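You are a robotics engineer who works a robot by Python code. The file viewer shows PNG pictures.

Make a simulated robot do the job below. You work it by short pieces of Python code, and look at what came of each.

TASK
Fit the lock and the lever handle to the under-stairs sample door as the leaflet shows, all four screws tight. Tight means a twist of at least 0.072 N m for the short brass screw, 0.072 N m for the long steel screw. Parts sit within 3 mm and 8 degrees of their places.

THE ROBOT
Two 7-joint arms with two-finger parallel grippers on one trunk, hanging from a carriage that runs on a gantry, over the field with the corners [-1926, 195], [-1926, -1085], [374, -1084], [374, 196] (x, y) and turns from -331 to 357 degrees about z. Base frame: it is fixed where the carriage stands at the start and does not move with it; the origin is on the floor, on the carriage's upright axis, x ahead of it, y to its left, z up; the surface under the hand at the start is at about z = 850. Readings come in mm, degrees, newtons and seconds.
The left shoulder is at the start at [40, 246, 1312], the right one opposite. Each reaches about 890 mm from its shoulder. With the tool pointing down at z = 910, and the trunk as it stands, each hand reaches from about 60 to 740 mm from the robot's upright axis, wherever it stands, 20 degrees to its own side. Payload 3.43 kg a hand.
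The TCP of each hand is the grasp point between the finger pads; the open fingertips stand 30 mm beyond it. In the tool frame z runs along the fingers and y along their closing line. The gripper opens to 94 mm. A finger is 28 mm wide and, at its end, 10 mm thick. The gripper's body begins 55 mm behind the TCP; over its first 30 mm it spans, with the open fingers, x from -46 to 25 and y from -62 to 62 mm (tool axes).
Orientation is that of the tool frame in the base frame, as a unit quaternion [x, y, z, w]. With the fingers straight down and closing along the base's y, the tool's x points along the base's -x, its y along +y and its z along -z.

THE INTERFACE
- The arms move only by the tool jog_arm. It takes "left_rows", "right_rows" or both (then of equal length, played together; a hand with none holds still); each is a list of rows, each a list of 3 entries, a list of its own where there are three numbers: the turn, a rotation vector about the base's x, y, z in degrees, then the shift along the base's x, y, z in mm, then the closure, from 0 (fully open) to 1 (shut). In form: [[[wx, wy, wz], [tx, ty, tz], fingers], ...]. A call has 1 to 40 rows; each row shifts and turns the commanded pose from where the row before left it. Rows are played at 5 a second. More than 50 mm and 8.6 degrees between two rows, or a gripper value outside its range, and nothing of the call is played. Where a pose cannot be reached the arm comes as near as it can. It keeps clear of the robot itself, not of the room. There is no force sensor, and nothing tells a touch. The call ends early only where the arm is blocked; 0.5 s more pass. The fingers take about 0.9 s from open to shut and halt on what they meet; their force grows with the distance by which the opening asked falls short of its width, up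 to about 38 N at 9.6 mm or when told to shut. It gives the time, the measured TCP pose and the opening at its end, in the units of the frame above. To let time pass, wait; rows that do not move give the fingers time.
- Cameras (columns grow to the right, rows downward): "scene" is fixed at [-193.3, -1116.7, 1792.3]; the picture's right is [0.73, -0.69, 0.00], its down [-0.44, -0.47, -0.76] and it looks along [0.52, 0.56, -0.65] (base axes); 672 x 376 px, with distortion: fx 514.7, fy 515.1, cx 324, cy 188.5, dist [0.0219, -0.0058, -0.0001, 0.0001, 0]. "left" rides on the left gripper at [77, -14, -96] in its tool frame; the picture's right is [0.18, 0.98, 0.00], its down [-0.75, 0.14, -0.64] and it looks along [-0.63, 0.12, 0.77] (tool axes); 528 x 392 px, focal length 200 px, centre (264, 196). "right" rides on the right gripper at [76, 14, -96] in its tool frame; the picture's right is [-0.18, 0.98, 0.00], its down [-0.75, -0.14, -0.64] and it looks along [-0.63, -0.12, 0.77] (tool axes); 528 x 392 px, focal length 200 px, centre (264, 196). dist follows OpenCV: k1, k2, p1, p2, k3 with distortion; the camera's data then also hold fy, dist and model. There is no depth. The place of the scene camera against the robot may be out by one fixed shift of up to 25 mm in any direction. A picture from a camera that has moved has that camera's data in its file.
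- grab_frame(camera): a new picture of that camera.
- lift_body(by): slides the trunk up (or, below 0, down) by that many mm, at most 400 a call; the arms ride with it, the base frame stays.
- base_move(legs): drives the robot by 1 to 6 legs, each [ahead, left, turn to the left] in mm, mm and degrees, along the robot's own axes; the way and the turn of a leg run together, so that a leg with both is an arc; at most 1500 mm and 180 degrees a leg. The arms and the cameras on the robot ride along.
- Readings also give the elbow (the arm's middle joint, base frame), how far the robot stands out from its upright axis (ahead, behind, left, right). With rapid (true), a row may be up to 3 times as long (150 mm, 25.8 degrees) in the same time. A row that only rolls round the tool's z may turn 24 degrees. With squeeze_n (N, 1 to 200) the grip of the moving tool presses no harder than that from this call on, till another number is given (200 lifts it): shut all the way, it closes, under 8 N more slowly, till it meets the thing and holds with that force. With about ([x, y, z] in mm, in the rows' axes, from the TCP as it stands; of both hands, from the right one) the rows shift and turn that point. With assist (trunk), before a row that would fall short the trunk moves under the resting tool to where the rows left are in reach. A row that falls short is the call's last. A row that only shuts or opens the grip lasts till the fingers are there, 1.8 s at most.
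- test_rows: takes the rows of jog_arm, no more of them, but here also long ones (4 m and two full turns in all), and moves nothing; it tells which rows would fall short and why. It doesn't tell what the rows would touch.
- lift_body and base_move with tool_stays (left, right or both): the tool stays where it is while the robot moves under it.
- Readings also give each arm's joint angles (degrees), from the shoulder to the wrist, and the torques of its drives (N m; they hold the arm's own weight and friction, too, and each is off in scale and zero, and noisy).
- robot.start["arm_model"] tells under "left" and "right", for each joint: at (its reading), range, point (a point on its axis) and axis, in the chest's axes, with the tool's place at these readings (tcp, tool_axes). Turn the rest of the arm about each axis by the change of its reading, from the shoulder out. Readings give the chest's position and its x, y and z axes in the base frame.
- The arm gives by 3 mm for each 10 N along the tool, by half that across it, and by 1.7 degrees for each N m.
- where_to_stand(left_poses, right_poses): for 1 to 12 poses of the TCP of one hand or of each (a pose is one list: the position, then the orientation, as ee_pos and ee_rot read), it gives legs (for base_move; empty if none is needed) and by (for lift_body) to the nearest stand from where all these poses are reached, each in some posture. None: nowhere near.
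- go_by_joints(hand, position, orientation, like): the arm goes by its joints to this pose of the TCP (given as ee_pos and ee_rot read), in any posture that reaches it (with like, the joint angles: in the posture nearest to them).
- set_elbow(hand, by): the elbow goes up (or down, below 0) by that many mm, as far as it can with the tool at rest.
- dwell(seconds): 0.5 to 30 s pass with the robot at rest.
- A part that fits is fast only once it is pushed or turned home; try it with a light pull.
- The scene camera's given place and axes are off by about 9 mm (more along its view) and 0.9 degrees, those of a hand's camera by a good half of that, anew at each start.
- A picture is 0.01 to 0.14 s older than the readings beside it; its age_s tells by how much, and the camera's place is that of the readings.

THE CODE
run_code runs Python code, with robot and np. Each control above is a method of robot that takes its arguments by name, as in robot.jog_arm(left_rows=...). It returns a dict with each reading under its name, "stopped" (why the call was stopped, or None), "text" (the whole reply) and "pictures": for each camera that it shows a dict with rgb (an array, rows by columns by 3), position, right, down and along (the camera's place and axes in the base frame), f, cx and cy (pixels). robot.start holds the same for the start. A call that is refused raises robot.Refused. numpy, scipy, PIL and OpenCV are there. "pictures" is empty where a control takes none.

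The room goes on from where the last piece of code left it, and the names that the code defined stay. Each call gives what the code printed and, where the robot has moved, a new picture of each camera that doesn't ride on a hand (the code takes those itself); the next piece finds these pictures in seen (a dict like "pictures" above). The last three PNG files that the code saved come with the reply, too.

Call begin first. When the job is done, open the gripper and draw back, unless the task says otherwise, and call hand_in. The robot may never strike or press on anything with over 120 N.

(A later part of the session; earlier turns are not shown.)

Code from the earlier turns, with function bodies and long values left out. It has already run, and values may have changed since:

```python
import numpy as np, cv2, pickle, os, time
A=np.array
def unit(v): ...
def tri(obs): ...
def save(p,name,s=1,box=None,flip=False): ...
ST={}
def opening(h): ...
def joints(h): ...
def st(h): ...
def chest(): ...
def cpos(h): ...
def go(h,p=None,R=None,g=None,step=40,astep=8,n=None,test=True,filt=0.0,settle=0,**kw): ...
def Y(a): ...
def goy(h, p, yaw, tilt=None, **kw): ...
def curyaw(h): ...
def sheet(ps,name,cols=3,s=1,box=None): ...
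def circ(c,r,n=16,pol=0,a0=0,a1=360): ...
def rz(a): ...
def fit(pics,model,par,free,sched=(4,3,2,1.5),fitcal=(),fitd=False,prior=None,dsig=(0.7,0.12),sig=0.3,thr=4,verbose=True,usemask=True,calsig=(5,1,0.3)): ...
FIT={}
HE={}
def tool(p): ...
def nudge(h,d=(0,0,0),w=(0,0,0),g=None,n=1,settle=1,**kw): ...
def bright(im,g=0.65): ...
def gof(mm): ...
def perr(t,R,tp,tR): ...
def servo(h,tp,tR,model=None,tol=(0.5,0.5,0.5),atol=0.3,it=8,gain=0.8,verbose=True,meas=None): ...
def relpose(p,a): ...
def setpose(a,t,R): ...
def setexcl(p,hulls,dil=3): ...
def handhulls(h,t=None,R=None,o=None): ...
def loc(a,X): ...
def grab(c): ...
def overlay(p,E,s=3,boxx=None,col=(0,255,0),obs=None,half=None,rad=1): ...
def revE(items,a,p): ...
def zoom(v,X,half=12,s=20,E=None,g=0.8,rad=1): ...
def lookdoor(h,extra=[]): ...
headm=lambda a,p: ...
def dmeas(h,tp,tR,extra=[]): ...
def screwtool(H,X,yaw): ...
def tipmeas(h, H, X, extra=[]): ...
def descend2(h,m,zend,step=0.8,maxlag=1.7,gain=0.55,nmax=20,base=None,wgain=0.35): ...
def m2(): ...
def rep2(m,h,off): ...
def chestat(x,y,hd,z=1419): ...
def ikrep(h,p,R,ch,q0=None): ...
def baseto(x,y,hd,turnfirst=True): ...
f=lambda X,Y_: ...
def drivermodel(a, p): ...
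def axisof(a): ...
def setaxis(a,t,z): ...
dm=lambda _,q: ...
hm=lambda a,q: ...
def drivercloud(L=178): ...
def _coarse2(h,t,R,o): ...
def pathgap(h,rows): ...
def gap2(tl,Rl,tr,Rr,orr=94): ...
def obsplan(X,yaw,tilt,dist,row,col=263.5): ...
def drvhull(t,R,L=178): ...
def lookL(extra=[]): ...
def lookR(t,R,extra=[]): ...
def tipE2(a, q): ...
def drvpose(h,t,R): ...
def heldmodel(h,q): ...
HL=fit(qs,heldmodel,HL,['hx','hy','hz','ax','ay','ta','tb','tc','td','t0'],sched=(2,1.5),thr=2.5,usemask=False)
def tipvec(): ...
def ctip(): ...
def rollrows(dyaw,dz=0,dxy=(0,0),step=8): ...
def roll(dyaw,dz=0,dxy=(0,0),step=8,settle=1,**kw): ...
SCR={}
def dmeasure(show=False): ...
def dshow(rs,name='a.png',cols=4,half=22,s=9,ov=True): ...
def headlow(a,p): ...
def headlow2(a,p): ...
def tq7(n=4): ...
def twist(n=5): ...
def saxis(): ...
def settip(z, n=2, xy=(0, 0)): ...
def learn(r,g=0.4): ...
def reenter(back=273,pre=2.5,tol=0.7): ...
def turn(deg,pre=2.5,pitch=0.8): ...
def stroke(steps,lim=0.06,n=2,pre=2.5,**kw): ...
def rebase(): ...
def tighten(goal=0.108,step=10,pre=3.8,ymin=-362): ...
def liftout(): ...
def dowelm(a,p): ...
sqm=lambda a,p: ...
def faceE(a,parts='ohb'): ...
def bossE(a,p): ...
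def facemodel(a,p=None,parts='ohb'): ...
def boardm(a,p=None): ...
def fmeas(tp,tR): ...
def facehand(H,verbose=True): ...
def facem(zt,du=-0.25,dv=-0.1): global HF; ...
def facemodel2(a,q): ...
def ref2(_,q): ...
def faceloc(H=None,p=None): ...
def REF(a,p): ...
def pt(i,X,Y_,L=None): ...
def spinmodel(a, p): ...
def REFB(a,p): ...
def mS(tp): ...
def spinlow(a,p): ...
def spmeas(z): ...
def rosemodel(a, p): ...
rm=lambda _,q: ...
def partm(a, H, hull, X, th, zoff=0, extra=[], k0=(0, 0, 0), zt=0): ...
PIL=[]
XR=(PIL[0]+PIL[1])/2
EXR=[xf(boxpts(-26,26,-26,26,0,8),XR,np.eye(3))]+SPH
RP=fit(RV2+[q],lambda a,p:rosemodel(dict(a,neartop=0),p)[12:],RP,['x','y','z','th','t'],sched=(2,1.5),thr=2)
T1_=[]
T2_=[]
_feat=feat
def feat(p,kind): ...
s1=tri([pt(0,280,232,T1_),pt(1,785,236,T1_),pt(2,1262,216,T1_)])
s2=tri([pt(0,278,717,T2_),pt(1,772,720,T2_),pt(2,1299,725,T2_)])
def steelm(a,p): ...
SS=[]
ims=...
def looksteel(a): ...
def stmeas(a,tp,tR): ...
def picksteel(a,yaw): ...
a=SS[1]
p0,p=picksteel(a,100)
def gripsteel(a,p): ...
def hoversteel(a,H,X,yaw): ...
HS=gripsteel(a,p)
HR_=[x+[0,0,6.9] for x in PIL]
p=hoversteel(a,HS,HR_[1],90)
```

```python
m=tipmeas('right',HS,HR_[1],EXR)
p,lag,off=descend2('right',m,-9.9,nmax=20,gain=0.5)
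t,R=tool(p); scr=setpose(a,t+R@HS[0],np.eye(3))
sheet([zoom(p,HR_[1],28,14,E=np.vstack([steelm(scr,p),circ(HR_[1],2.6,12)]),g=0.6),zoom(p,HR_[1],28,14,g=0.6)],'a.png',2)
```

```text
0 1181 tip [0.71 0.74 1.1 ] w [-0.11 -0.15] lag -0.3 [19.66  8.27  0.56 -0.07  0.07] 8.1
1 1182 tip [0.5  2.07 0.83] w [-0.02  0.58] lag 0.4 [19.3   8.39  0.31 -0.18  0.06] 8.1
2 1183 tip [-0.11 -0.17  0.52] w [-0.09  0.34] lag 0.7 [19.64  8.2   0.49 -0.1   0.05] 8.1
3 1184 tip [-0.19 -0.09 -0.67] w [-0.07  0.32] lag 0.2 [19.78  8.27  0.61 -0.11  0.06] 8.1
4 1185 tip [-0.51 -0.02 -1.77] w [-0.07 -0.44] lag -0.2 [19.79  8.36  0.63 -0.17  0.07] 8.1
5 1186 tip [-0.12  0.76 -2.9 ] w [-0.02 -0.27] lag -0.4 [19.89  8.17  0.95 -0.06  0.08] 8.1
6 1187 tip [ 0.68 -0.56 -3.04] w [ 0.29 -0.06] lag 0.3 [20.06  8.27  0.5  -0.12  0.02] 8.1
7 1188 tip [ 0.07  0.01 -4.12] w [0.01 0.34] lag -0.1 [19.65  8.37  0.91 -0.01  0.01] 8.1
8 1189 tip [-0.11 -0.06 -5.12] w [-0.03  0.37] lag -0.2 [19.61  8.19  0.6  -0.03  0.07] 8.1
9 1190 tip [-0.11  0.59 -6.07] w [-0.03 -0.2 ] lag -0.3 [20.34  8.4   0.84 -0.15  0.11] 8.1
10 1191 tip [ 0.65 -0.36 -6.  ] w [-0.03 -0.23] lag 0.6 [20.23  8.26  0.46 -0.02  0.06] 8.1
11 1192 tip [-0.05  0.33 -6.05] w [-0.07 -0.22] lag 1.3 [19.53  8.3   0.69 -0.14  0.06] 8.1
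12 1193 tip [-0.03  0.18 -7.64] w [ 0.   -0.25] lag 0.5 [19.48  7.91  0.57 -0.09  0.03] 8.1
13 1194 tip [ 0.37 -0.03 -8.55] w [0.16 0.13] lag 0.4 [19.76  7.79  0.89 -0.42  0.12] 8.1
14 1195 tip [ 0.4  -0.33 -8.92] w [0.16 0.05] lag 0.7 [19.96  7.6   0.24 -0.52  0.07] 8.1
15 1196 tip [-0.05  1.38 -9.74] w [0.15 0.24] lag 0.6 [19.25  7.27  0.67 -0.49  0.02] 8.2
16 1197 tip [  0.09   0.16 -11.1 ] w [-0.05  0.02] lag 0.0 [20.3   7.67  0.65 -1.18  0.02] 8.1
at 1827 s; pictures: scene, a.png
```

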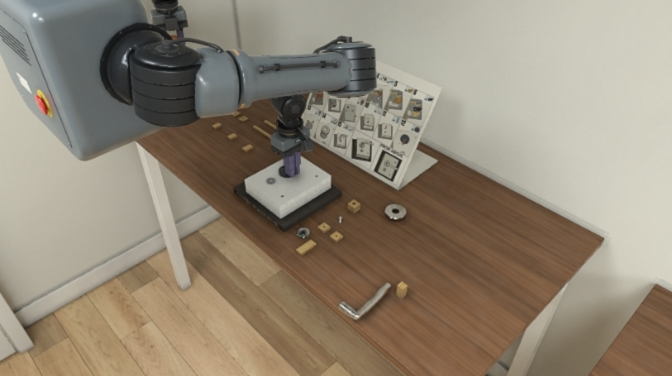

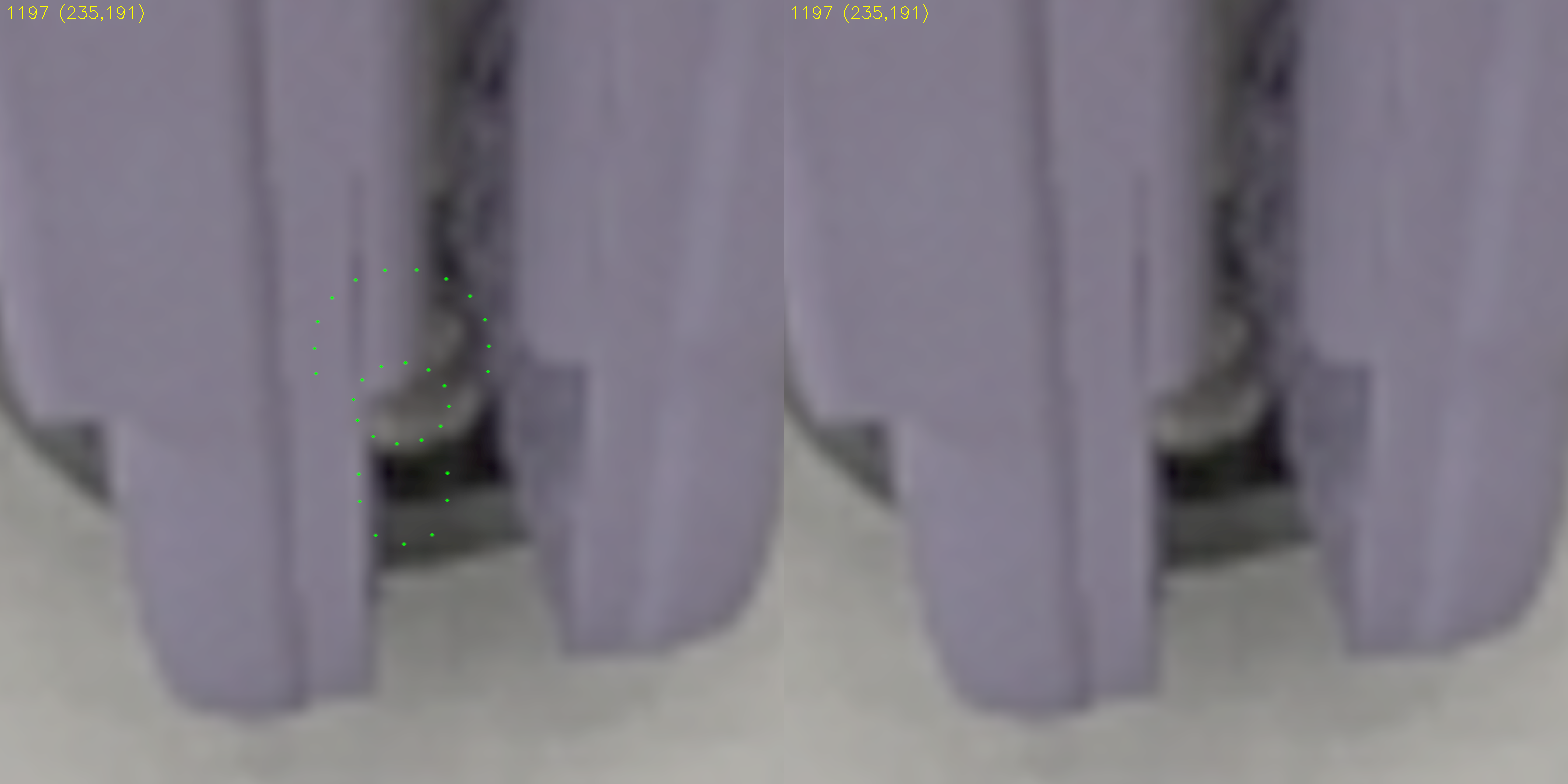

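```python
nudge('right',g=gof(20),settle=2,squeeze_n=200)
nudge('right',[0,0,42],n=4)
cam=Y(270).as_matrix()@HE['right'][0]; c=PIL[0]
goy('right',[c[0]-cam[0],c[1]-cam[1],992],270,g=0.3,filt=0.6,settle=1); q=lookdoor('right',EXR)
R2=fit([q],lambda a,p:revE([('all',a['R'],0,30)],a,p),RP,['x','y'],sched=(2,1.5),thr=2)
save(zoom(q,XR+[0,5,7],45,10,E=circ(PIL[0],2.36,12),g=0.5),'b.png')
goy('right',[510,-400,1000],110,filt=0.6)
a=SS[0]; p0,p=picksteel(a,100)
sheet([zoom(v,loc(a,[0,0,8]),30,10,E=steelm(a,v),g=0.7) for v in (p0,p)],'a.png',2)
```

```text
n 30 med|r| 0.15 x=498.95(0.06) y=-232.05(0.06)
servo 0 e [-0.87 -0.31 -0.  ] w [-0.03 -0.25 -0.15] (19, 0.19, [-0.22, -0.32, -0.33]) id 1199
servo 1 e [ 0.07  0.94 -2.05] w [-0.13 -0.08 -0.14] (19, 0.15, [-0.59, 0.49, 0.18]) id 1200
servo 2 e [-0.11 -0.13  1.44] w [ 0.36  0.34 -0.14] (19, 0.15, [0.32, 0.14, 0.07]) id 1201
servo 3 e [ 0.56 -0.25  0.6 ] w [-0.12 -0.11 -0.17] (19, 0.18, [-0.22, -0.16, -0.08]) id 1202
servo 0 e [ 0.51  1.25 -0.96] w [-0.01 -0.14 -0.13] (19, 0.13, [-0.28, 0.03, 0.09]) id 1203
servo 1 e [-0.35 -0.03  0.33] w [-0.02 -0.1   0.36] (19, 0.24, [-0.57, -0.29, -0.07]) id 1204
at 1845 s; pictures: scene, b.png, a.png
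```

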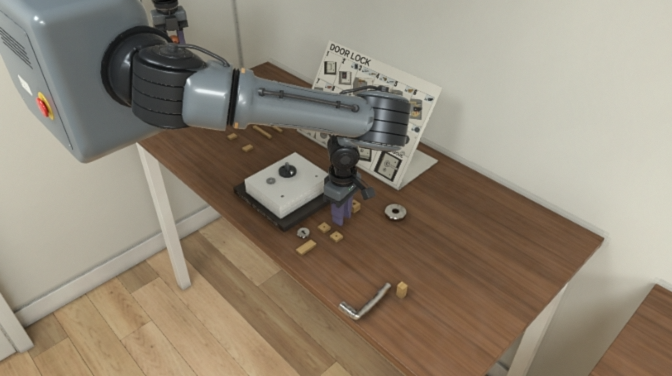

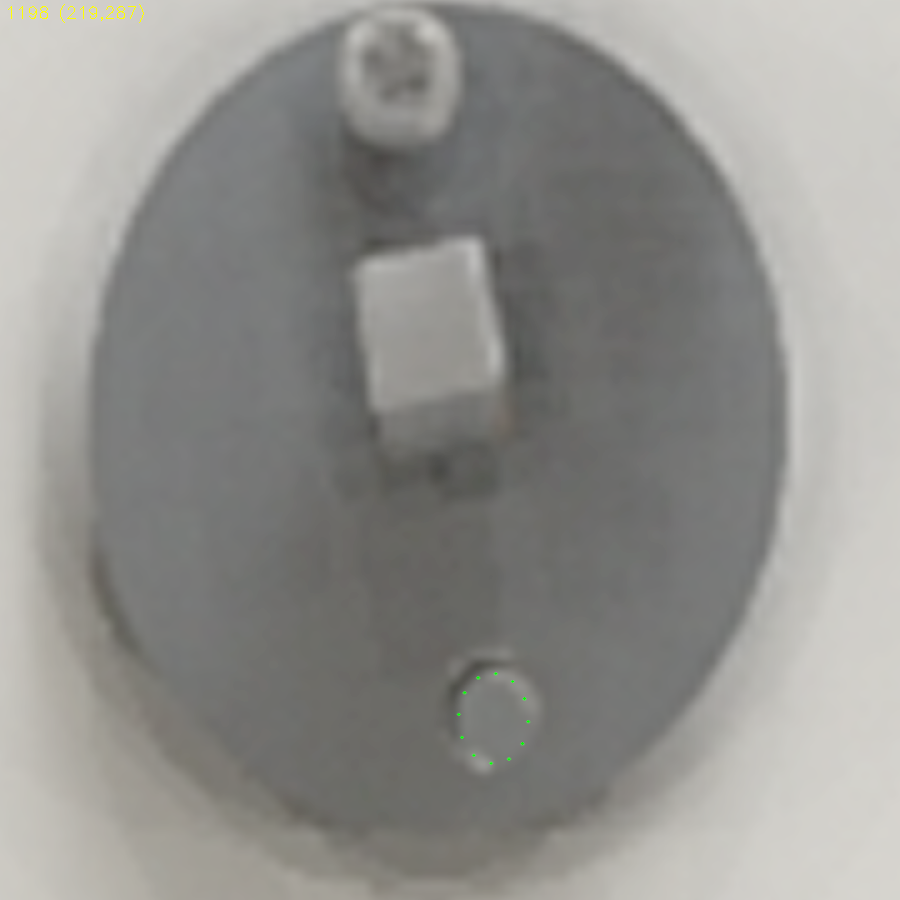

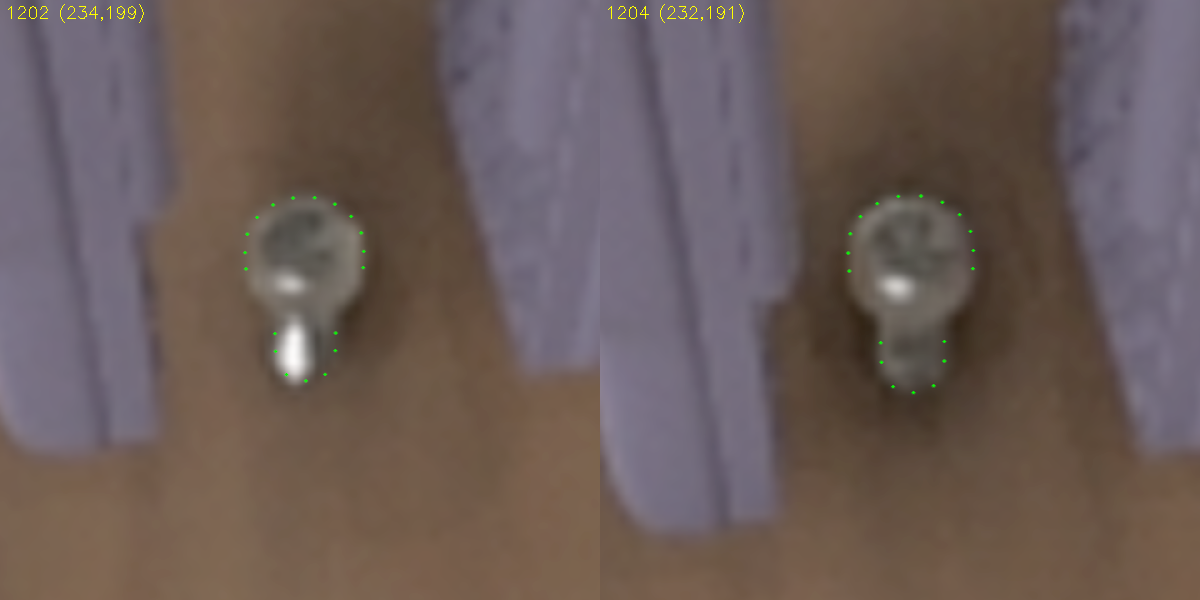

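```python
HS=gripsteel(a,p)
p=hoversteel(a,HS,HR_[0]+[0.05,-0.1,0],270)
```

```text
[-4.    0.3  42.77]
8.0
servo 0 e [-0.93  0.95  1.32] w [ 0.06  0.15 -0.02] (65, 0.06, [0.21, 0.14, 0.15]) id 1205
servo 1 e [-0.35  2.34  0.63] w [ 0.05  0.04 -0.12] (59, 0.11, [0.22, 0.16, 0.15]) id 1206
servo 2 e [-1.04  0.2   0.47] w [ 0.03  0.13 -0.12] (59, 0.1, [0.22, 0.16, 0.16]) id 1207
servo 0 e [ 0.55 -2.39 -1.42] w [ 0.07  0.13 -0.02] (59, 0.07, [0.2, 0.13, 0.14]) id 1208
servo 1 e [-0.27  0.42 -0.36] w [-0.32 -0.25 -0.02] (60, 0.07, [0.2, 0.13, 0.14]) id 1209
servo 2 e [-0.2   0.8   0.45] w [-0.31 -0.2  -0.04] (59, 0.07, [0.2, 0.13, 0.14]) id 1210
servo 3 e [0.2  0.51 0.61] w [ 0.13  0.17 -0.05] (60, 0.07, [0.2, 0.13, 0.14]) id 1211
servo 4 e [-0.68 -0.1  -0.51] w [ 0.05  0.18 -0.03] (59, 0.06, [0.2, 0.13, 0.14]) id 1212
servo 5 e [ 0.2   0.03 -0.41] w [ 0.07  0.1  -0.  ] (60, 0.07, [0.2, 0.13, 0.14]) id 1213
at 1861 s; pictures: scene, a.png
```

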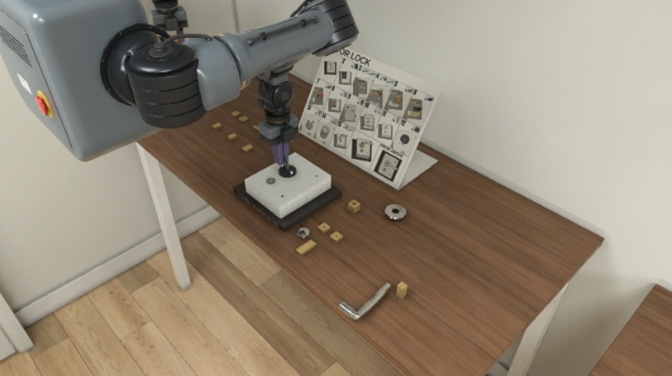

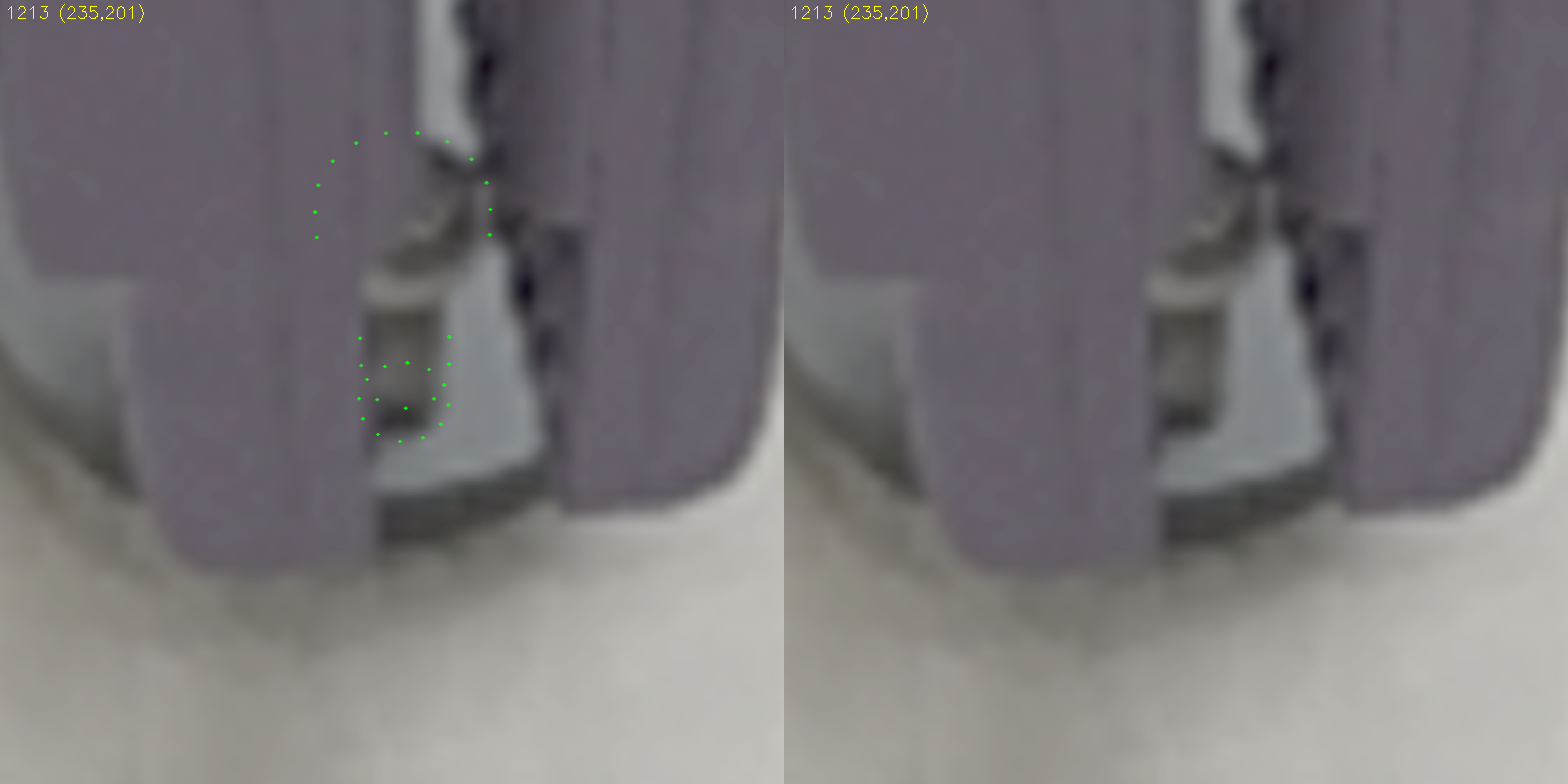

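```python
m=tipmeas('right',HS,HR_[0]+[0.1,-0.15,0],EXR)
p,lag,off=descend2('right',m,-9.7,nmax=22,gain=0.5)
t,R=tool(p); scr=setpose(a,t+R@HS[0],np.eye(3))
sheet([zoom(p,HR_[0],28,14,E=np.vstack([steelm(scr,p),circ(HR_[0],2.6,12)]),g=0.6),zoom(p,HR_[0],28,14,g=0.6)],'a.png',2)
```

```text
0 1215 tip [0.45 0.7  2.25] w [0.12 0.06] lag -0.4 [19.96  7.38 -0.86 -0.03  0.07] 8.0
1 1216 tip [-0.45 -0.11  1.29] w [0.08 0.18] lag -0.3 [19.83  7.34 -1.05  0.02  0.07] 8.0
2 1217 tip [ 0.46 -0.89  1.25] w [ 0.09 -0.55] lag 0.6 [19.64  7.71 -1.31 -0.08  0.03] 8.0
3 1218 tip [0.26 1.06 1.1 ] w [ 0.1  -0.09] lag 1.1 [19.6   7.53 -1.41 -0.11  0.04] 8.0
4 1219 tip [0.11 0.96 0.02] w [ 0.08 -0.15] lag 0.8 [20.08  7.38 -1.16 -0.04  0.08] 8.0
5 1220 tip [-0.05  0.93 -0.97] w [ 0.11 -0.1 ] lag 0.4 [19.73  7.27 -1.26  0.    0.06] 8.0
6 1221 tip [ 0.04 -0.59 -2.01] w [ 0.12 -0.07] lag 0.0 [19.8   7.33 -0.92  0.01  0.04] 8.0
7 1222 tip [-0.86  0.22 -3.09] w [ 0.09 -0.13] lag -0.3 [19.88  7.24 -1.32  0.    0.06] 8.0
8 1223 tip [-0.18 -0.63 -3.17] w [ 0.07 -0.08] lag 0.5 [20.45  7.22 -1.2  -0.04  0.06] 8.0
9 1224 tip [-0.24 -0.15 -3.21] w [-0.25  0.27] lag 1.2 [19.58  7.34 -0.96 -0.16  0.11] 8.0
10 1225 tip [-0.42 -0.19 -4.33] w [-0.25  0.23] lag 0.9 [20.07  7.39 -1.08 -0.04  0.07] 8.0
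11 1226 tip [ 0.43 -2.44 -5.62] w [ 0.18 -0.22] lag 0.4 [20.27  7.24 -1.37  0.    0.05] 8.0
12 1227 tip [ 1.17  0.81 -6.6 ] w [ 0.13 -0.18] lag 0.2 [19.99  7.17 -1.37 -0.03  0.05] 8.0
13 1228 tip [ 0.37  1.54 -7.09] w [ 0.04 -0.17] lag 0.5 [19.89  7.02 -1.   -0.12  0.1 ] 8.0
14 1229 tip [-0.11  1.01 -8.38] w [-0.32  0.19] lag -0.1 [19.8   7.24 -1.22 -0.12  0.03] 8.0
15 1230 tip [-0.19  0.66 -9.64] w [-0.3   0.13] lag -0.5 [19.83  7.26 -1.22 -0.07  0.07] 8.0
16 1231 tip [ -0.08   0.29 -10.97] w [ 0.12 -0.3 ] lag -1.0 [21.03  7.74 -0.76 -0.18  0.1 ] 8.0
at 1871 s; pictures: scene, a.png
```

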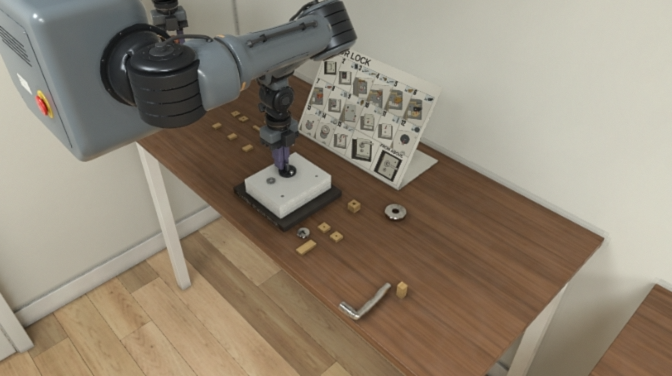

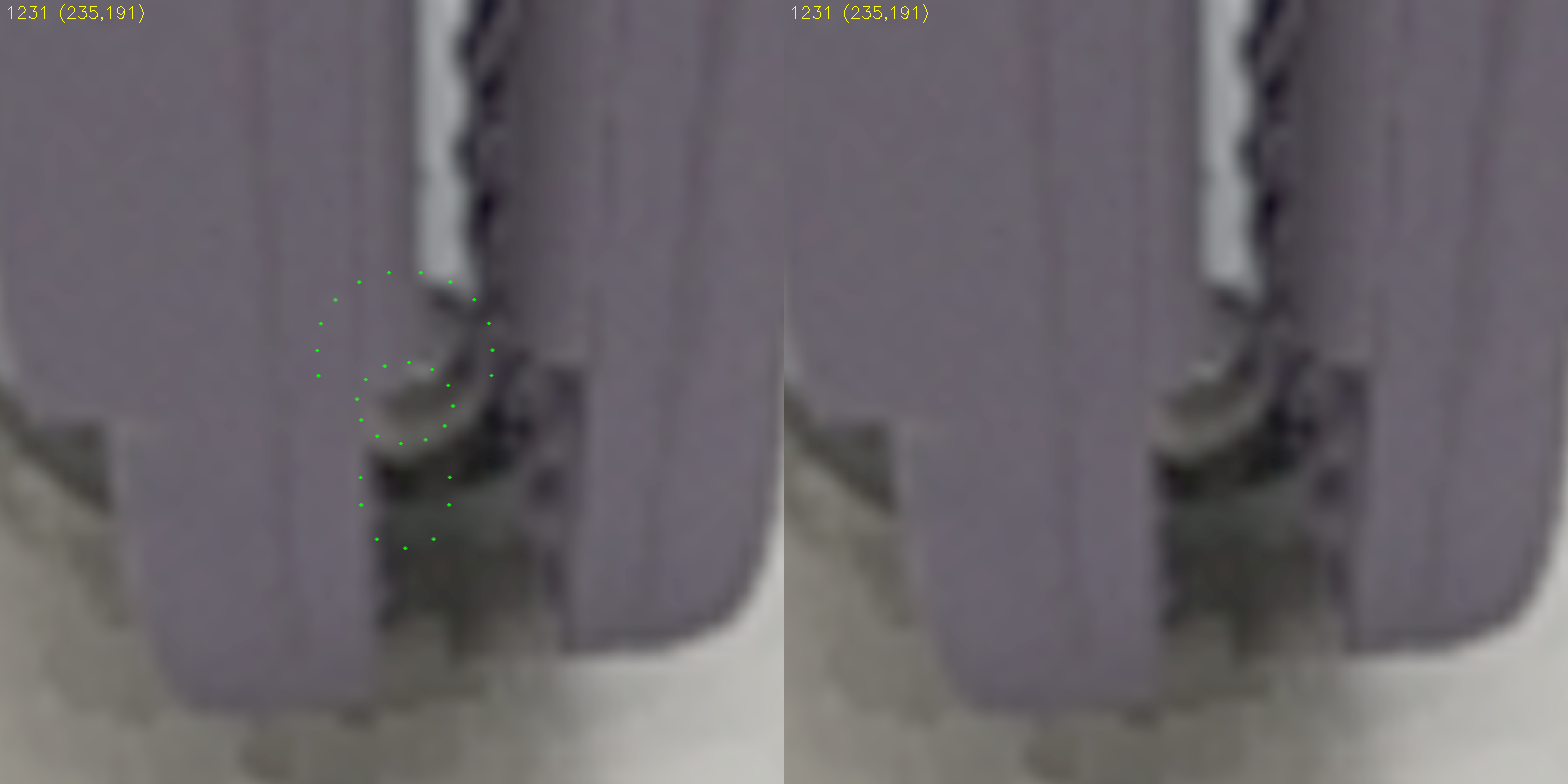

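```python
nudge('right',g=gof(20),settle=2,squeeze_n=200)
nudge('right',[0,0,45],n=4)
goy('right',[530,-300,1020],135,g=0,filt=0.6)
baseto(150,-150,0); st('left'); st('right')
XF=HR_[0]+[0,0,6]; XK=HR_[1]+[0,0,6]
for X in(XF,XK):
    for yaw,tilt,dist,row in ((135,60,175,330),(135,55,180,310),(135,50,190,290)):
        vp,vR,g,zm=obsplan(X,yaw,tilt,dist,row); print(yaw,tilt,dist,row,vp,'gap %.0f zmin %.0f'%(g,zm),ikrep('right',vp,vR,chest()),vp-vR.as_matrix()[:,2]*200)
```

```text
base [146.6, -150.7, -0.3] [149.1, -149.9, 1414.6]
left pos [ 567.2  331.4 1117.5] yaw -109.5 z [0.003, -0.0, -1.0] open 32.4 j [120.6, 73.8, -133.1, 102.4, -74.9, 5.1, 6.8] t 1878.6
right pos [ 602.6 -247.7 1019.1] yaw 135.0 z [0.001, 0.002, -1.0] open 94.0 j [84.9, 22.8, -106.4, 96.0, -72.1, -6.5, 27.7] t 1878.6
135 60 175 330 [ 532.79 -230.6  1017.82] gap 20 zmin 964 e 0.0 q [75, 31, -108, 80, -56, 51, 7] elbow [ 481. -544. 1325.] [ 655.27 -353.07 1117.82]
135 55 180 310 [ 532.64 -233.76 1011.8 ] gap 24 zmin 969 e 0.0 q [75, 32, -108, 83, -56, 45, 8] elbow [ 480. -549. 1328.] [ 648.48 -349.61 1126.52]
135 50 190 290 [ 536.23 -241.39 1006.96] gap 28 zmin 975 e 0.0 q [76, 32, -108, 85, -57, 40, 9] elbow [ 479. -554. 1333.] [ 644.57 -349.72 1135.51]
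135 60 175 330 [ 532.82 -268.61 1017.81] gap 20 zmin 964 e 0.0 q [77, 34, -111, 81, -57, 53, 3] elbow [ 474. -562. 1334.] [ 655.29 -391.09 1117.81]
135 55 180 310 [ 532.66 -271.78 1011.79] gap 24 zmin 969 e 0.0 q [77, 35, -110, 83, -58, 47, 4] elbow [ 471. -568. 1337.] [ 648.51 -387.62 1126.5 ]
135 50 190 290 [ 536.26 -279.4  1006.94] gap 28 zmin 975 e 0.0 q [77, 36, -110, 85, -58, 42, 5] elbow [ 469. -573. 1341.] [ 644.59 -387.74 1135.5 ]
at 1879 s; pictures: scene
```

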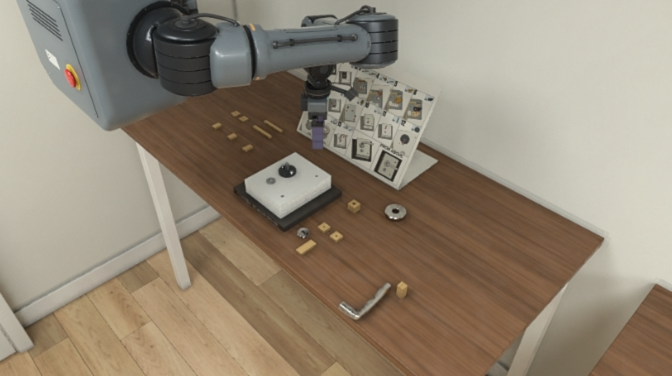

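```python
vp,vR,g,zm=obsplan(XK,135,55,180,310); back=rz(135)@A([-1,0,0])
go('right',vp+back*80+[0,0,25],vR,filt=0.6,step=30)
go('left',[560,150,1150],step=30,filt=0.6); go('left',[520,-100,1170],step=30,filt=0.6)
go('left',[XK[0],XK[1],1165],Y(-110),step=25,filt=0.6)
go('left',XK+[0,0,177+26],Y(-110),step=15,settle=1); st('left')
go('right',vp,vR,step=20,settle=1); st('right')
PR=[]
SCR['extra']=EXR
for yaw in (-60,-150,-240,-330):
    goy('left',None,yaw,astep=20,settle=1,mingap=10)
    p=lookL(EXR); q=lookR(*tool(p),EXR); q['Lt']=tool(p); p['Lt']=tool(p); PR.append((p,q))
    print(yaw,p['loc'],p['d'],q['loc'],q['d'],joints('left'))
HL2=fit([q for p,q in PR],heldmodel,HL,['hx','hy','hz','ax','ay'],sched=(3,2,1.5),thr=2.5,usemask=False); print(HL)
sheet([zoom(q,XK+[0,0,12],45,6,E=heldmodel(HL2,q)) for p,q in PR],'a.png',2); sheet([bright(overlay(x,REF({},x),1.5),0.8) for x in PR[0]],'b.png',2)
```

```text
left pos [ 498.1 -252.2 1129.1] yaw -110.1 z [-0.001, 0.002, -1.0] open 32.4 j [105.7, -7.8, -107.7, 99.8, -68.0, 12.0, 87.6] t 1887.5
right pos [ 531.3 -270.6 1012.6] yaw 134.7 z [-0.582, 0.575, -0.575] open 94.0 j [73.4, 35.4, -103.9, 82.6, -63.6, 44.5, 1.8] t 1889.0
-60 (58, 0.08, [0.37, 0.35, 0.23]) [-0.08 -0.53 -1.34  0.03 -0.01 -0.03] (42, 0.08, [0.16, 0.23, 0.25]) [-0.72 -1.04 -0.22 -0.07  0.04 -0.02] [ 103.7   -7.4 -106.1   99.1  -70.3   10.6  136.7]
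-150 (55, 0.13, [0.35, 0.36, 0.26]) [ 0.29 -0.26 -2.35  0.05 -0.02 -0.01] (41, 0.08, [0.16, 0.25, 0.25]) [-0.69 -0.99 -0.13 -0.08  0.05 -0.03] [ 114.6  -10.7 -115.8  101.4  -55.3   18.3   52.3]
-240 (32, 0.18, [0.41, 0.37, 0.43]) [ 0.8  -0.92 -0.82 -0.05 -0.03 -0.05] (41, 0.06, [0.16, 0.25, 0.25]) [-0.61 -0.79 -0.16 -0.07  0.05 -0.02] [ 119.8  -13.2 -120.4  102.6  -47.7   21.   -34.1]
-330 (63, 0.16, [0.36, 0.35, 0.23]) [ 1.42  0.24 -2.29 -0.01 -0.05 -0.03] (42, 0.07, [0.16, 0.24, 0.25]) [-0.59 -1.03 -0.04 -0.06  0.04 -0.03] [ 119.   -12.9 -120.   102.7  -48.7   19.9 -124.2]
n 128 med|r| 0.35 hx=2.44(0.06) hy=-0.13(0.06) hz=175.51(0.06) ax=0.39(0.07) ay=0.01(0.08)
{'hx': np.float64(1.846298308014517), 'hy': np.float64(-1.0702452985685575), 'hz': np.float64(175.94677843039818), 'ax': np.float64(0.14602623579956078), 'ay': np.float64(-0.23170575030185755), 'ta': np.float64(2.2205890667070074), 'tb': np.float64(2.6228545160612406), 'tc': np.float64(2.6032484285164883), 'td': np.float64(2.7083887907782964), 't0': np.float64(-1.1555738259779693)}
at 1894 s; pictures: scene, a.png, b.png
```

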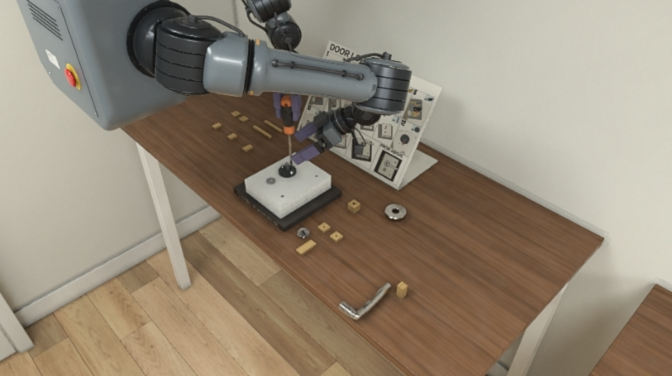

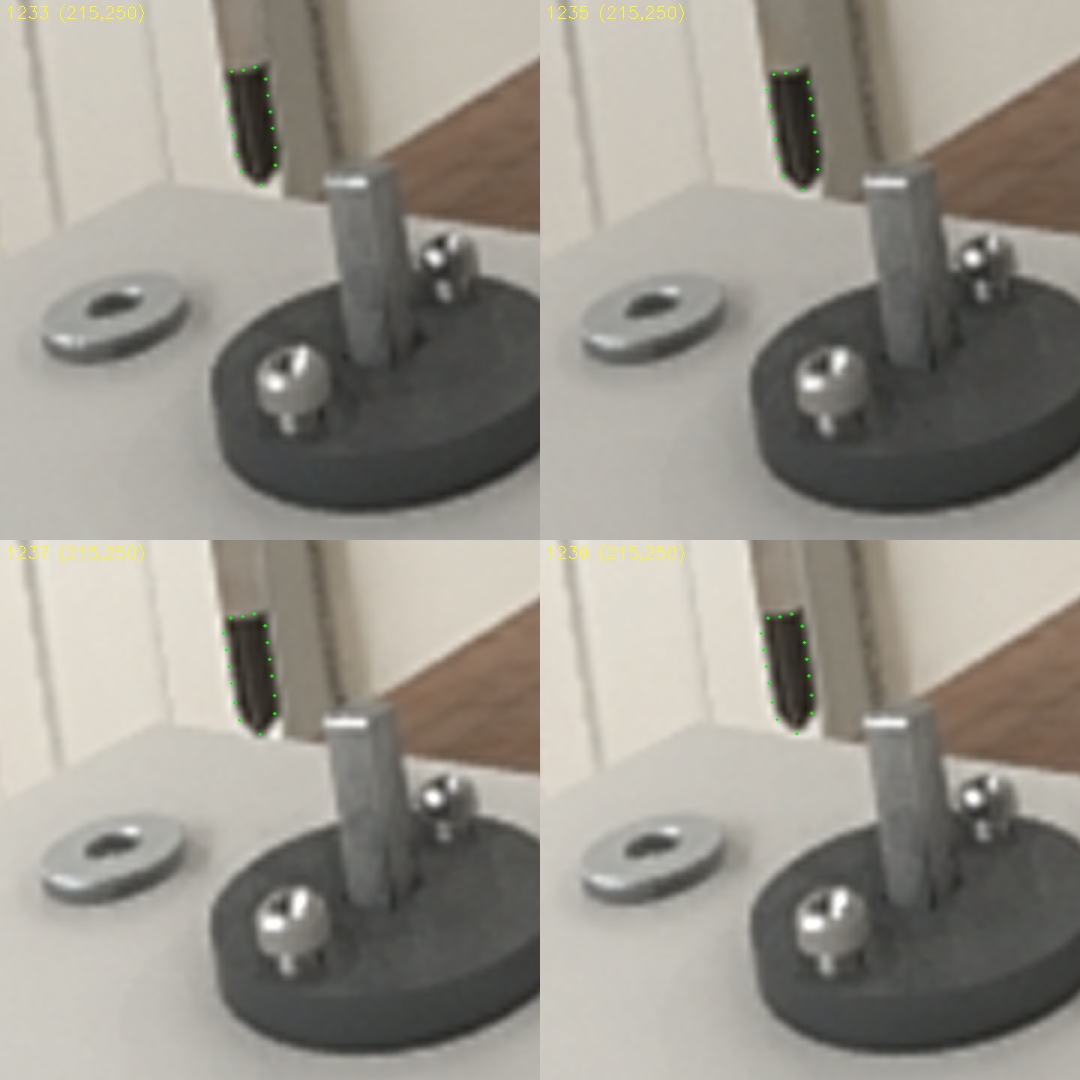

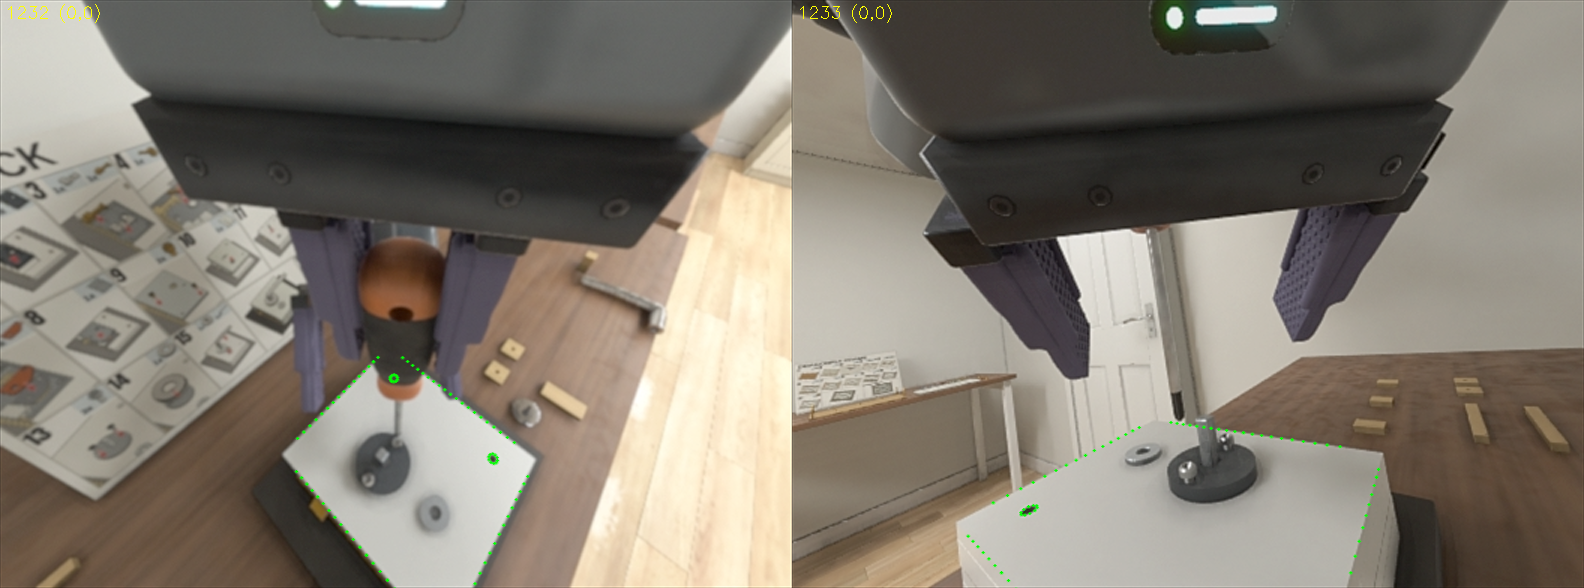

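```python
HL=HL2
src='''
def dmeasure(show=False):
    p=lookL(SCR.get('extra',[])); t,R=tool(p); q=lookR(t,R,SCR.get('extra',[])); a=drvpose(HL,t,R); hd=SCR['hd']
    v=unit((A([hd['x'],hd['y'],0])-A(q['position']))*[1,1,0]); l=A([v[1],-v[0],0])
    sh=lambda a:dict(a,x=a['x']+a['s']*l[0],y=a['y']+a['s']*l[1])
    top=hd['z']+4.6; s0=max(0.0,top+2.5-a['z'])
    def mdl(a,q):
        it=[('near',3.04,14.6,50,6),('side',a['tc'],min(9,max(4,s0)),a['td'],13,5)]
        return revE(it,dict(sh(a),pol=0),q)
    b=sh(fit([q],mdl,dict(a,s=0),['s','z'],sched=(3,2,1.5),thr=2.5,usemask=False,verbose=False))
    tip=loc(b,[0,0,HL['t0']]); tl=loc(a,[0,0,HL['t0']])
    feat(q,SCR['kind']); h2=fit([q],lambda a,q:SCR['model'](sh(a),q),dict(hd,s=0),['s','z'],sched=(2,1.5,1.2),thr=2,usemask=False,verbose=False,prior=dict(s=0.3,z=0.4)); feat(q,None)
    q['drv']=b; q['hd']=sh(h2); SCR['hd']=dict(hd,z=h2['z'])
    c=A([hd['x'],hd['y'],SCR['z0']])
    r=dict(p=p,q=q,tip=tip-c,tl=tl-c,hz=h2['z']-SCR['z0'],hx=h2['s'],off=tip[2]-ctip()[2],tq=A(ST['left_joint torques']))
    print(q['id'],'yaw %.0f'%curyaw('left'),'tip',r['tip'],'(L %.2f %.2f)'%(b['s'],r['tl'][2]),'head %.2f (%.2f)'%(r['hz'],r['hx']),'depth %.2f'%(r['hz']+3.5-r['tip'][2]),'off %.1f'%r['off'],'tq',r['tq'][[0,3,6]],'op',opening('left'))
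    return r
'''
exec(src); open('lib40.py','w').write(src)
SCR.update(hd=dict(x=PIL[1][0],y=PIL[1][1],z=HR_[1][2]+3.3,th=0,R=4.25,k=3,pol=1),z0=HR_[1][2],kind=None,model=headlow2,o=np.zeros(3))
roll(-55-curyaw('left'),step=8.4)
RS=[]
for k in range(6):
    r=dmeasure(); RS.append(r); learn(r,0.9 if k==0 else 0.5)
    if k and np.abs(r['tip'][:2]).max()<0.55: break
    settip(10.5,n=3 if k==0 else 1)
rebase(); print(joints('left'))
dshow(RS[-2:],cols=2,s=14)
```

```text
1241 yaw -55 tip [-0.43 -1.3  29.17] (L 0.19 29.31) head 2.96 (0.18) depth -22.71 off -3.2 tq [18.51 -1.25  0.34] op 32.4
1243 yaw -55 tip [ 0.72 -1.17 10.82] (L 0.24 10.99) head 2.84 (0.13) depth -4.47 off -2.5 tq [19.47 -0.42  0.4 ] op 32.4
1245 yaw -55 tip [ 0.09 -0.6  10.69] (L 0.34 10.76) head 2.90 (0.15) depth -4.29 off -2.5 tq [18.29 -0.99  0.26] op 32.4
1247 yaw -55 tip [ 0.17 -0.57 10.68] (L 0.40 10.76) head 2.96 (0.22) depth -4.23 off -2.4 tq [18.38 -0.75  0.35] op 32.4
1249 yaw -55 tip [ 0.13 -0.59 10.67] (L 0.39 10.74) head 2.97 (0.21) depth -4.21 off -2.3 tq [18.64 -0.67  0.3 ] op 32.4
1251 yaw -55 tip [ 0.14 -0.57 10.33] (L 0.38 10.48) head 2.94 (0.24) depth -3.89 off -2.6 tq [18.44 -0.78  0.37] op 32.4
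[ 101.1   -8.  -107.3   98.   -69.9    8.1  140.6]
at 1905 s; pictures: scene, a.png
```

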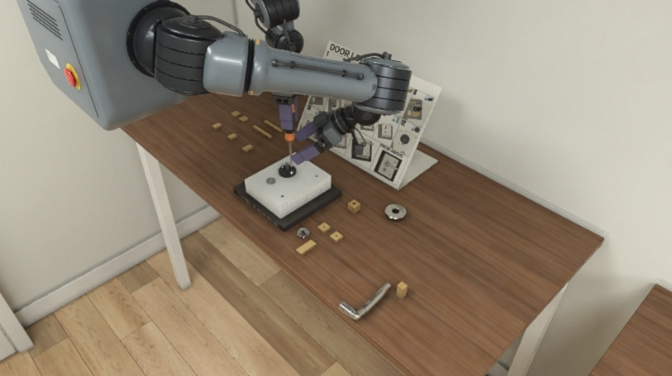

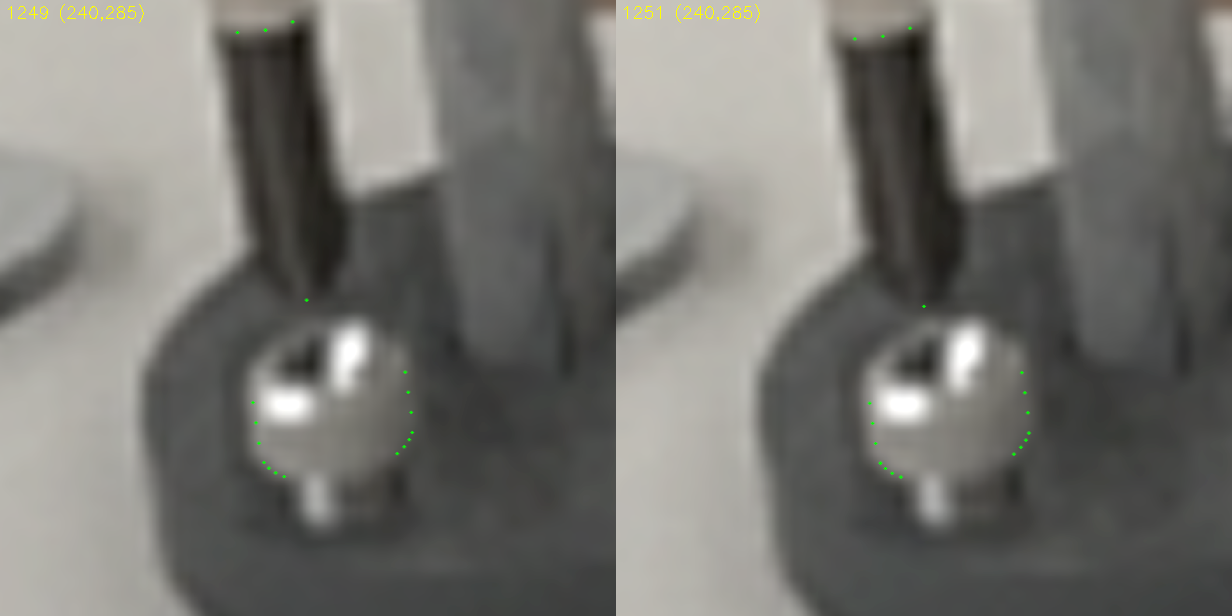

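```python
SCR['in']=1.1
hz=SCR['hd']['z']-SCR['z0']
settip(hz+SCR['in']-1.0,n=4); r=dmeasure(); RS=[r]
for d in (20,20,25,25): RS.append(turn(d,pre=1.6))
for d in (70,70,75): RS.append(turn(d,pre=2.2))
print(joints('left'),twist())
dshow(RS)
```

```text
1253 yaw -55 tip [-0.06  0.15  5.19] (L 0.32 5.45) head 2.84 (0.09) depth 1.16 off 2.1 tq [17.15 -0.63  0.35] op 32.4
1255 yaw -75 tip [-0.13  0.13  5.12] (L 0.23 5.37) head 2.87 (0.18) depth 1.25 off 2.8 tq [15.91 -0.81  0.29] op 32.4
1257 yaw -95 tip [-0.25  0.22  5.05] (L 0.23 5.37) head 2.92 (0.10) depth 1.37 off 2.7 tq [15.56 -0.22  0.35] op 32.4
1259 yaw -120 tip [-0.1   0.19  5.11] (L 0.43 5.43) head 2.85 (0.12) depth 1.23 off 2.8 tq [15.02 -1.47  0.36] op 32.4
1261 yaw -145 tip [-0.1   0.27  5.04] (L 0.38 5.39) head 2.83 (0.12) depth 1.29 off 2.7 tq [14.29 -1.04  0.28] op 32.4
1263 yaw -215 tip [ 0.27 -0.1   4.18] (L 0.38 5.33) head 2.72 (0.09) depth 2.04 off 2.6 tq [14.51 -1.03  0.3 ] op 32.4
1265 yaw -285 tip [-0.06  0.55  3.78] (L 0.13 4.25) head 2.55 (0.14) depth 2.27 off 2.3 tq [14.48 -1.09  0.36] op 32.4
1267 yaw -360 tip [0.21 0.01 3.66] (L 0.06 3.70) head 2.49 (0.14) depth 2.33 off 2.4 tq [14.03 -1.57  0.3 ] op 32.4
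[ 116.4  -14.2 -122.4  101.8  -47.2   17.4 -154.9] -0.020000000000000018
at 1920 s; pictures: scene, a.png
```

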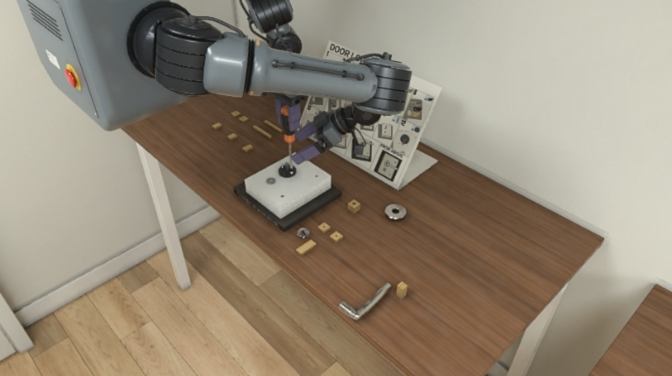

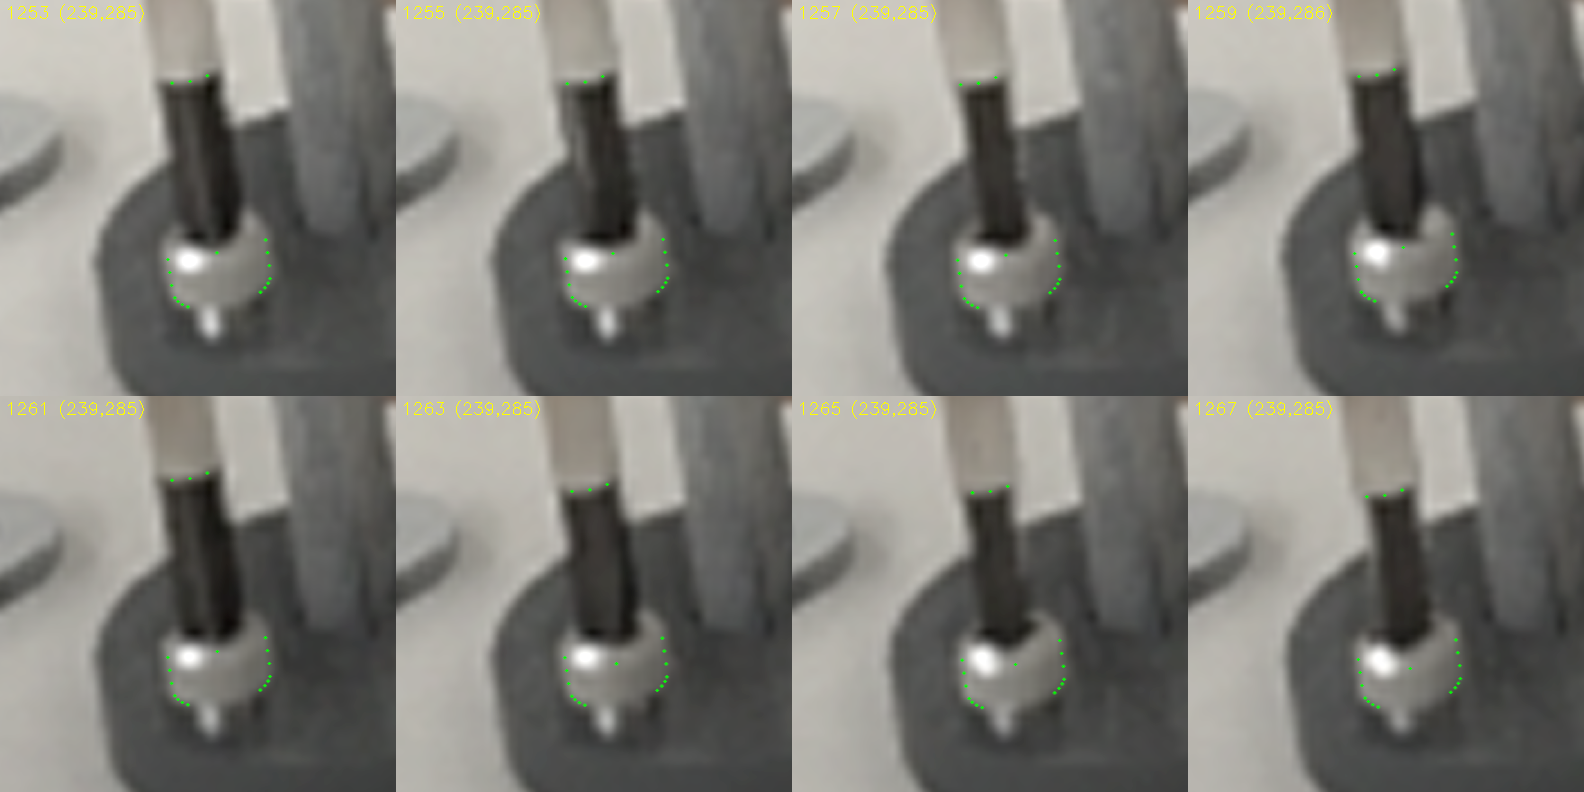

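```python
RS=[]
for s_ in range(3):
    RS.append(reenter()); rebase()
    x,stop=stroke((90,90,93) if s_<2 else (69,68,68,68),lim=0.05); RS+=x[-1:]
    if stop: break
dshow(RS[-6:],cols=3)
```

```text
1269 yaw -87 tip [0.47 1.46 8.47] (L 0.66 8.72) head 2.53 (0.13) depth -2.44 off -1.1 tq [18.51 -0.34  0.28] op 32.4
1271 yaw -87 tip [-0.71  0.41  7.95] (L 0.27 8.55) head 2.37 (0.06) depth -2.08 off -1.6 tq [18.66 -0.85  0.32] op 32.4
1273 yaw -87 tip [-0.64  0.54  8.77] (L 0.58 9.24) head 2.49 (0.08) depth -2.79 off -1.2 tq [19.1  -0.7   0.29] op 32.4
1275 yaw -87 tip [-0.17 -0.15  3.73] (L 0.35 4.06) head 2.46 (0.06) depth 2.23 off 1.6 tq [17.04 -0.28  0.29] op 32.4
1277 yaw -177 tip [-0.48  0.15  3.34] (L 0.18 3.77) head 2.21 (0.03) depth 2.37 off 2.5 tq [15.74 -0.59  0.3 ] op 32.4
    twist 0.015
1279 yaw -267 tip [-0.38  0.52  3.14] (L -0.15 3.93) head 2.08 (0.09) depth 2.44 off 2.5 tq [14.75 -1.7   0.3 ] op 32.4
    twist 0.028
1281 yaw -360 tip [-0.35 -0.34  3.03] (L -0.43 3.08) head 1.98 (-0.13) depth 2.45 off 2.6 tq [16.16 -2.04  0.35] op 32.4
    twist -0.018
1283 yaw -87 tip [ 0.02 -1.18 10.19] (L 0.60 10.58) head 1.92 (0.03) depth -4.77 off 1.1 tq [18.25 -0.97  0.29] op 32.4
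1285 yaw -87 tip [-0.18 -1.24  8.72] (L 0.38 9.06) head 1.96 (-0.06) depth -3.25 off 0.6 tq [18.59 -0.45  0.26] op 32.4
1287 yaw -87 tip [ 0.7  -0.47  8.49] (L 0.56 8.82) head 1.95 (-0.01) depth -3.04 off 0.4 tq [18.65 -0.2   0.37] op 32.4
1289 yaw -87 tip [ 0.47 -0.46  9.19] (L 0.50 9.37) head 1.95 (0.00) depth -3.74 off 1.1 tq [18.94 -0.3   0.34] op 32.4
1291 yaw -87 tip [-0.31  0.05  3.03] (L 0.29 3.56) head 1.98 (-0.11) depth 2.45 off 3.2 tq [16.91 -0.09  0.35] op 32.4
1293 yaw -177 tip [-0.45  0.25  2.81] (L 0.38 3.67) head 1.80 (-0.10) depth 2.49 off 2.4 tq [15.84 -1.02  0.39] op 32.4
    twist 0.028
1295 yaw -267 tip [0.1  0.81 2.45] (L 0.17 3.52) head 1.46 (-0.05) depth 2.51 off 2.2 tq [15.97 -0.7   0.34] op 32.4
    twist -0.002
1297 yaw -360 tip [ 0.42 -0.05  2.67] (L -0.10 2.33) head 1.28 (0.06) depth 2.11 off 2.8 tq [15.27 -0.96  0.32] op 32.4
    twist -0.015
1299 yaw -87 tip [-0.13  0.19 10.82] (L 0.65 10.99) head 1.22 (0.24) depth -6.10 off 2.4 tq [18.33 -0.52  0.33] op 32.4
1301 yaw -87 tip [-0.1  -0.15  2.6 ] (L 0.47 2.89) head 1.21 (0.04) depth 2.11 off 3.7 tq [16.48 -0.54  0.29] op 32.4
1303 yaw -156 tip [-0.27  0.42  2.24] (L 0.81 2.60) head 1.05 (0.12) depth 2.31 off 2.6 tq [15.94 -1.12  0.27] op 32.4
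    twist -0.002
1305 yaw -224 tip [-0.03  0.53  2.22] (L 0.53 3.10) head 0.87 (0.29) depth 2.15 off 2.7 tq [14.26 -1.3   0.32] op 32.5
    twist -0.002
1307 yaw -292 tip [-0.08  0.55  1.95] (L -0.14 2.20) head 0.84 (0.12) depth 2.39 off 2.6 tq [16.05 -1.17  0.33] op 31.9
    twist -0.022
1309 yaw -360 tip [-0.15 -0.37  1.84] (L -0.55 2.01) head 0.63 (0.22) depth 2.29 off 2.6 tq [15.81 -1.51  0.33] op 32.0
    twist -0.005
at 1985 s; pictures: scene, a.png
```

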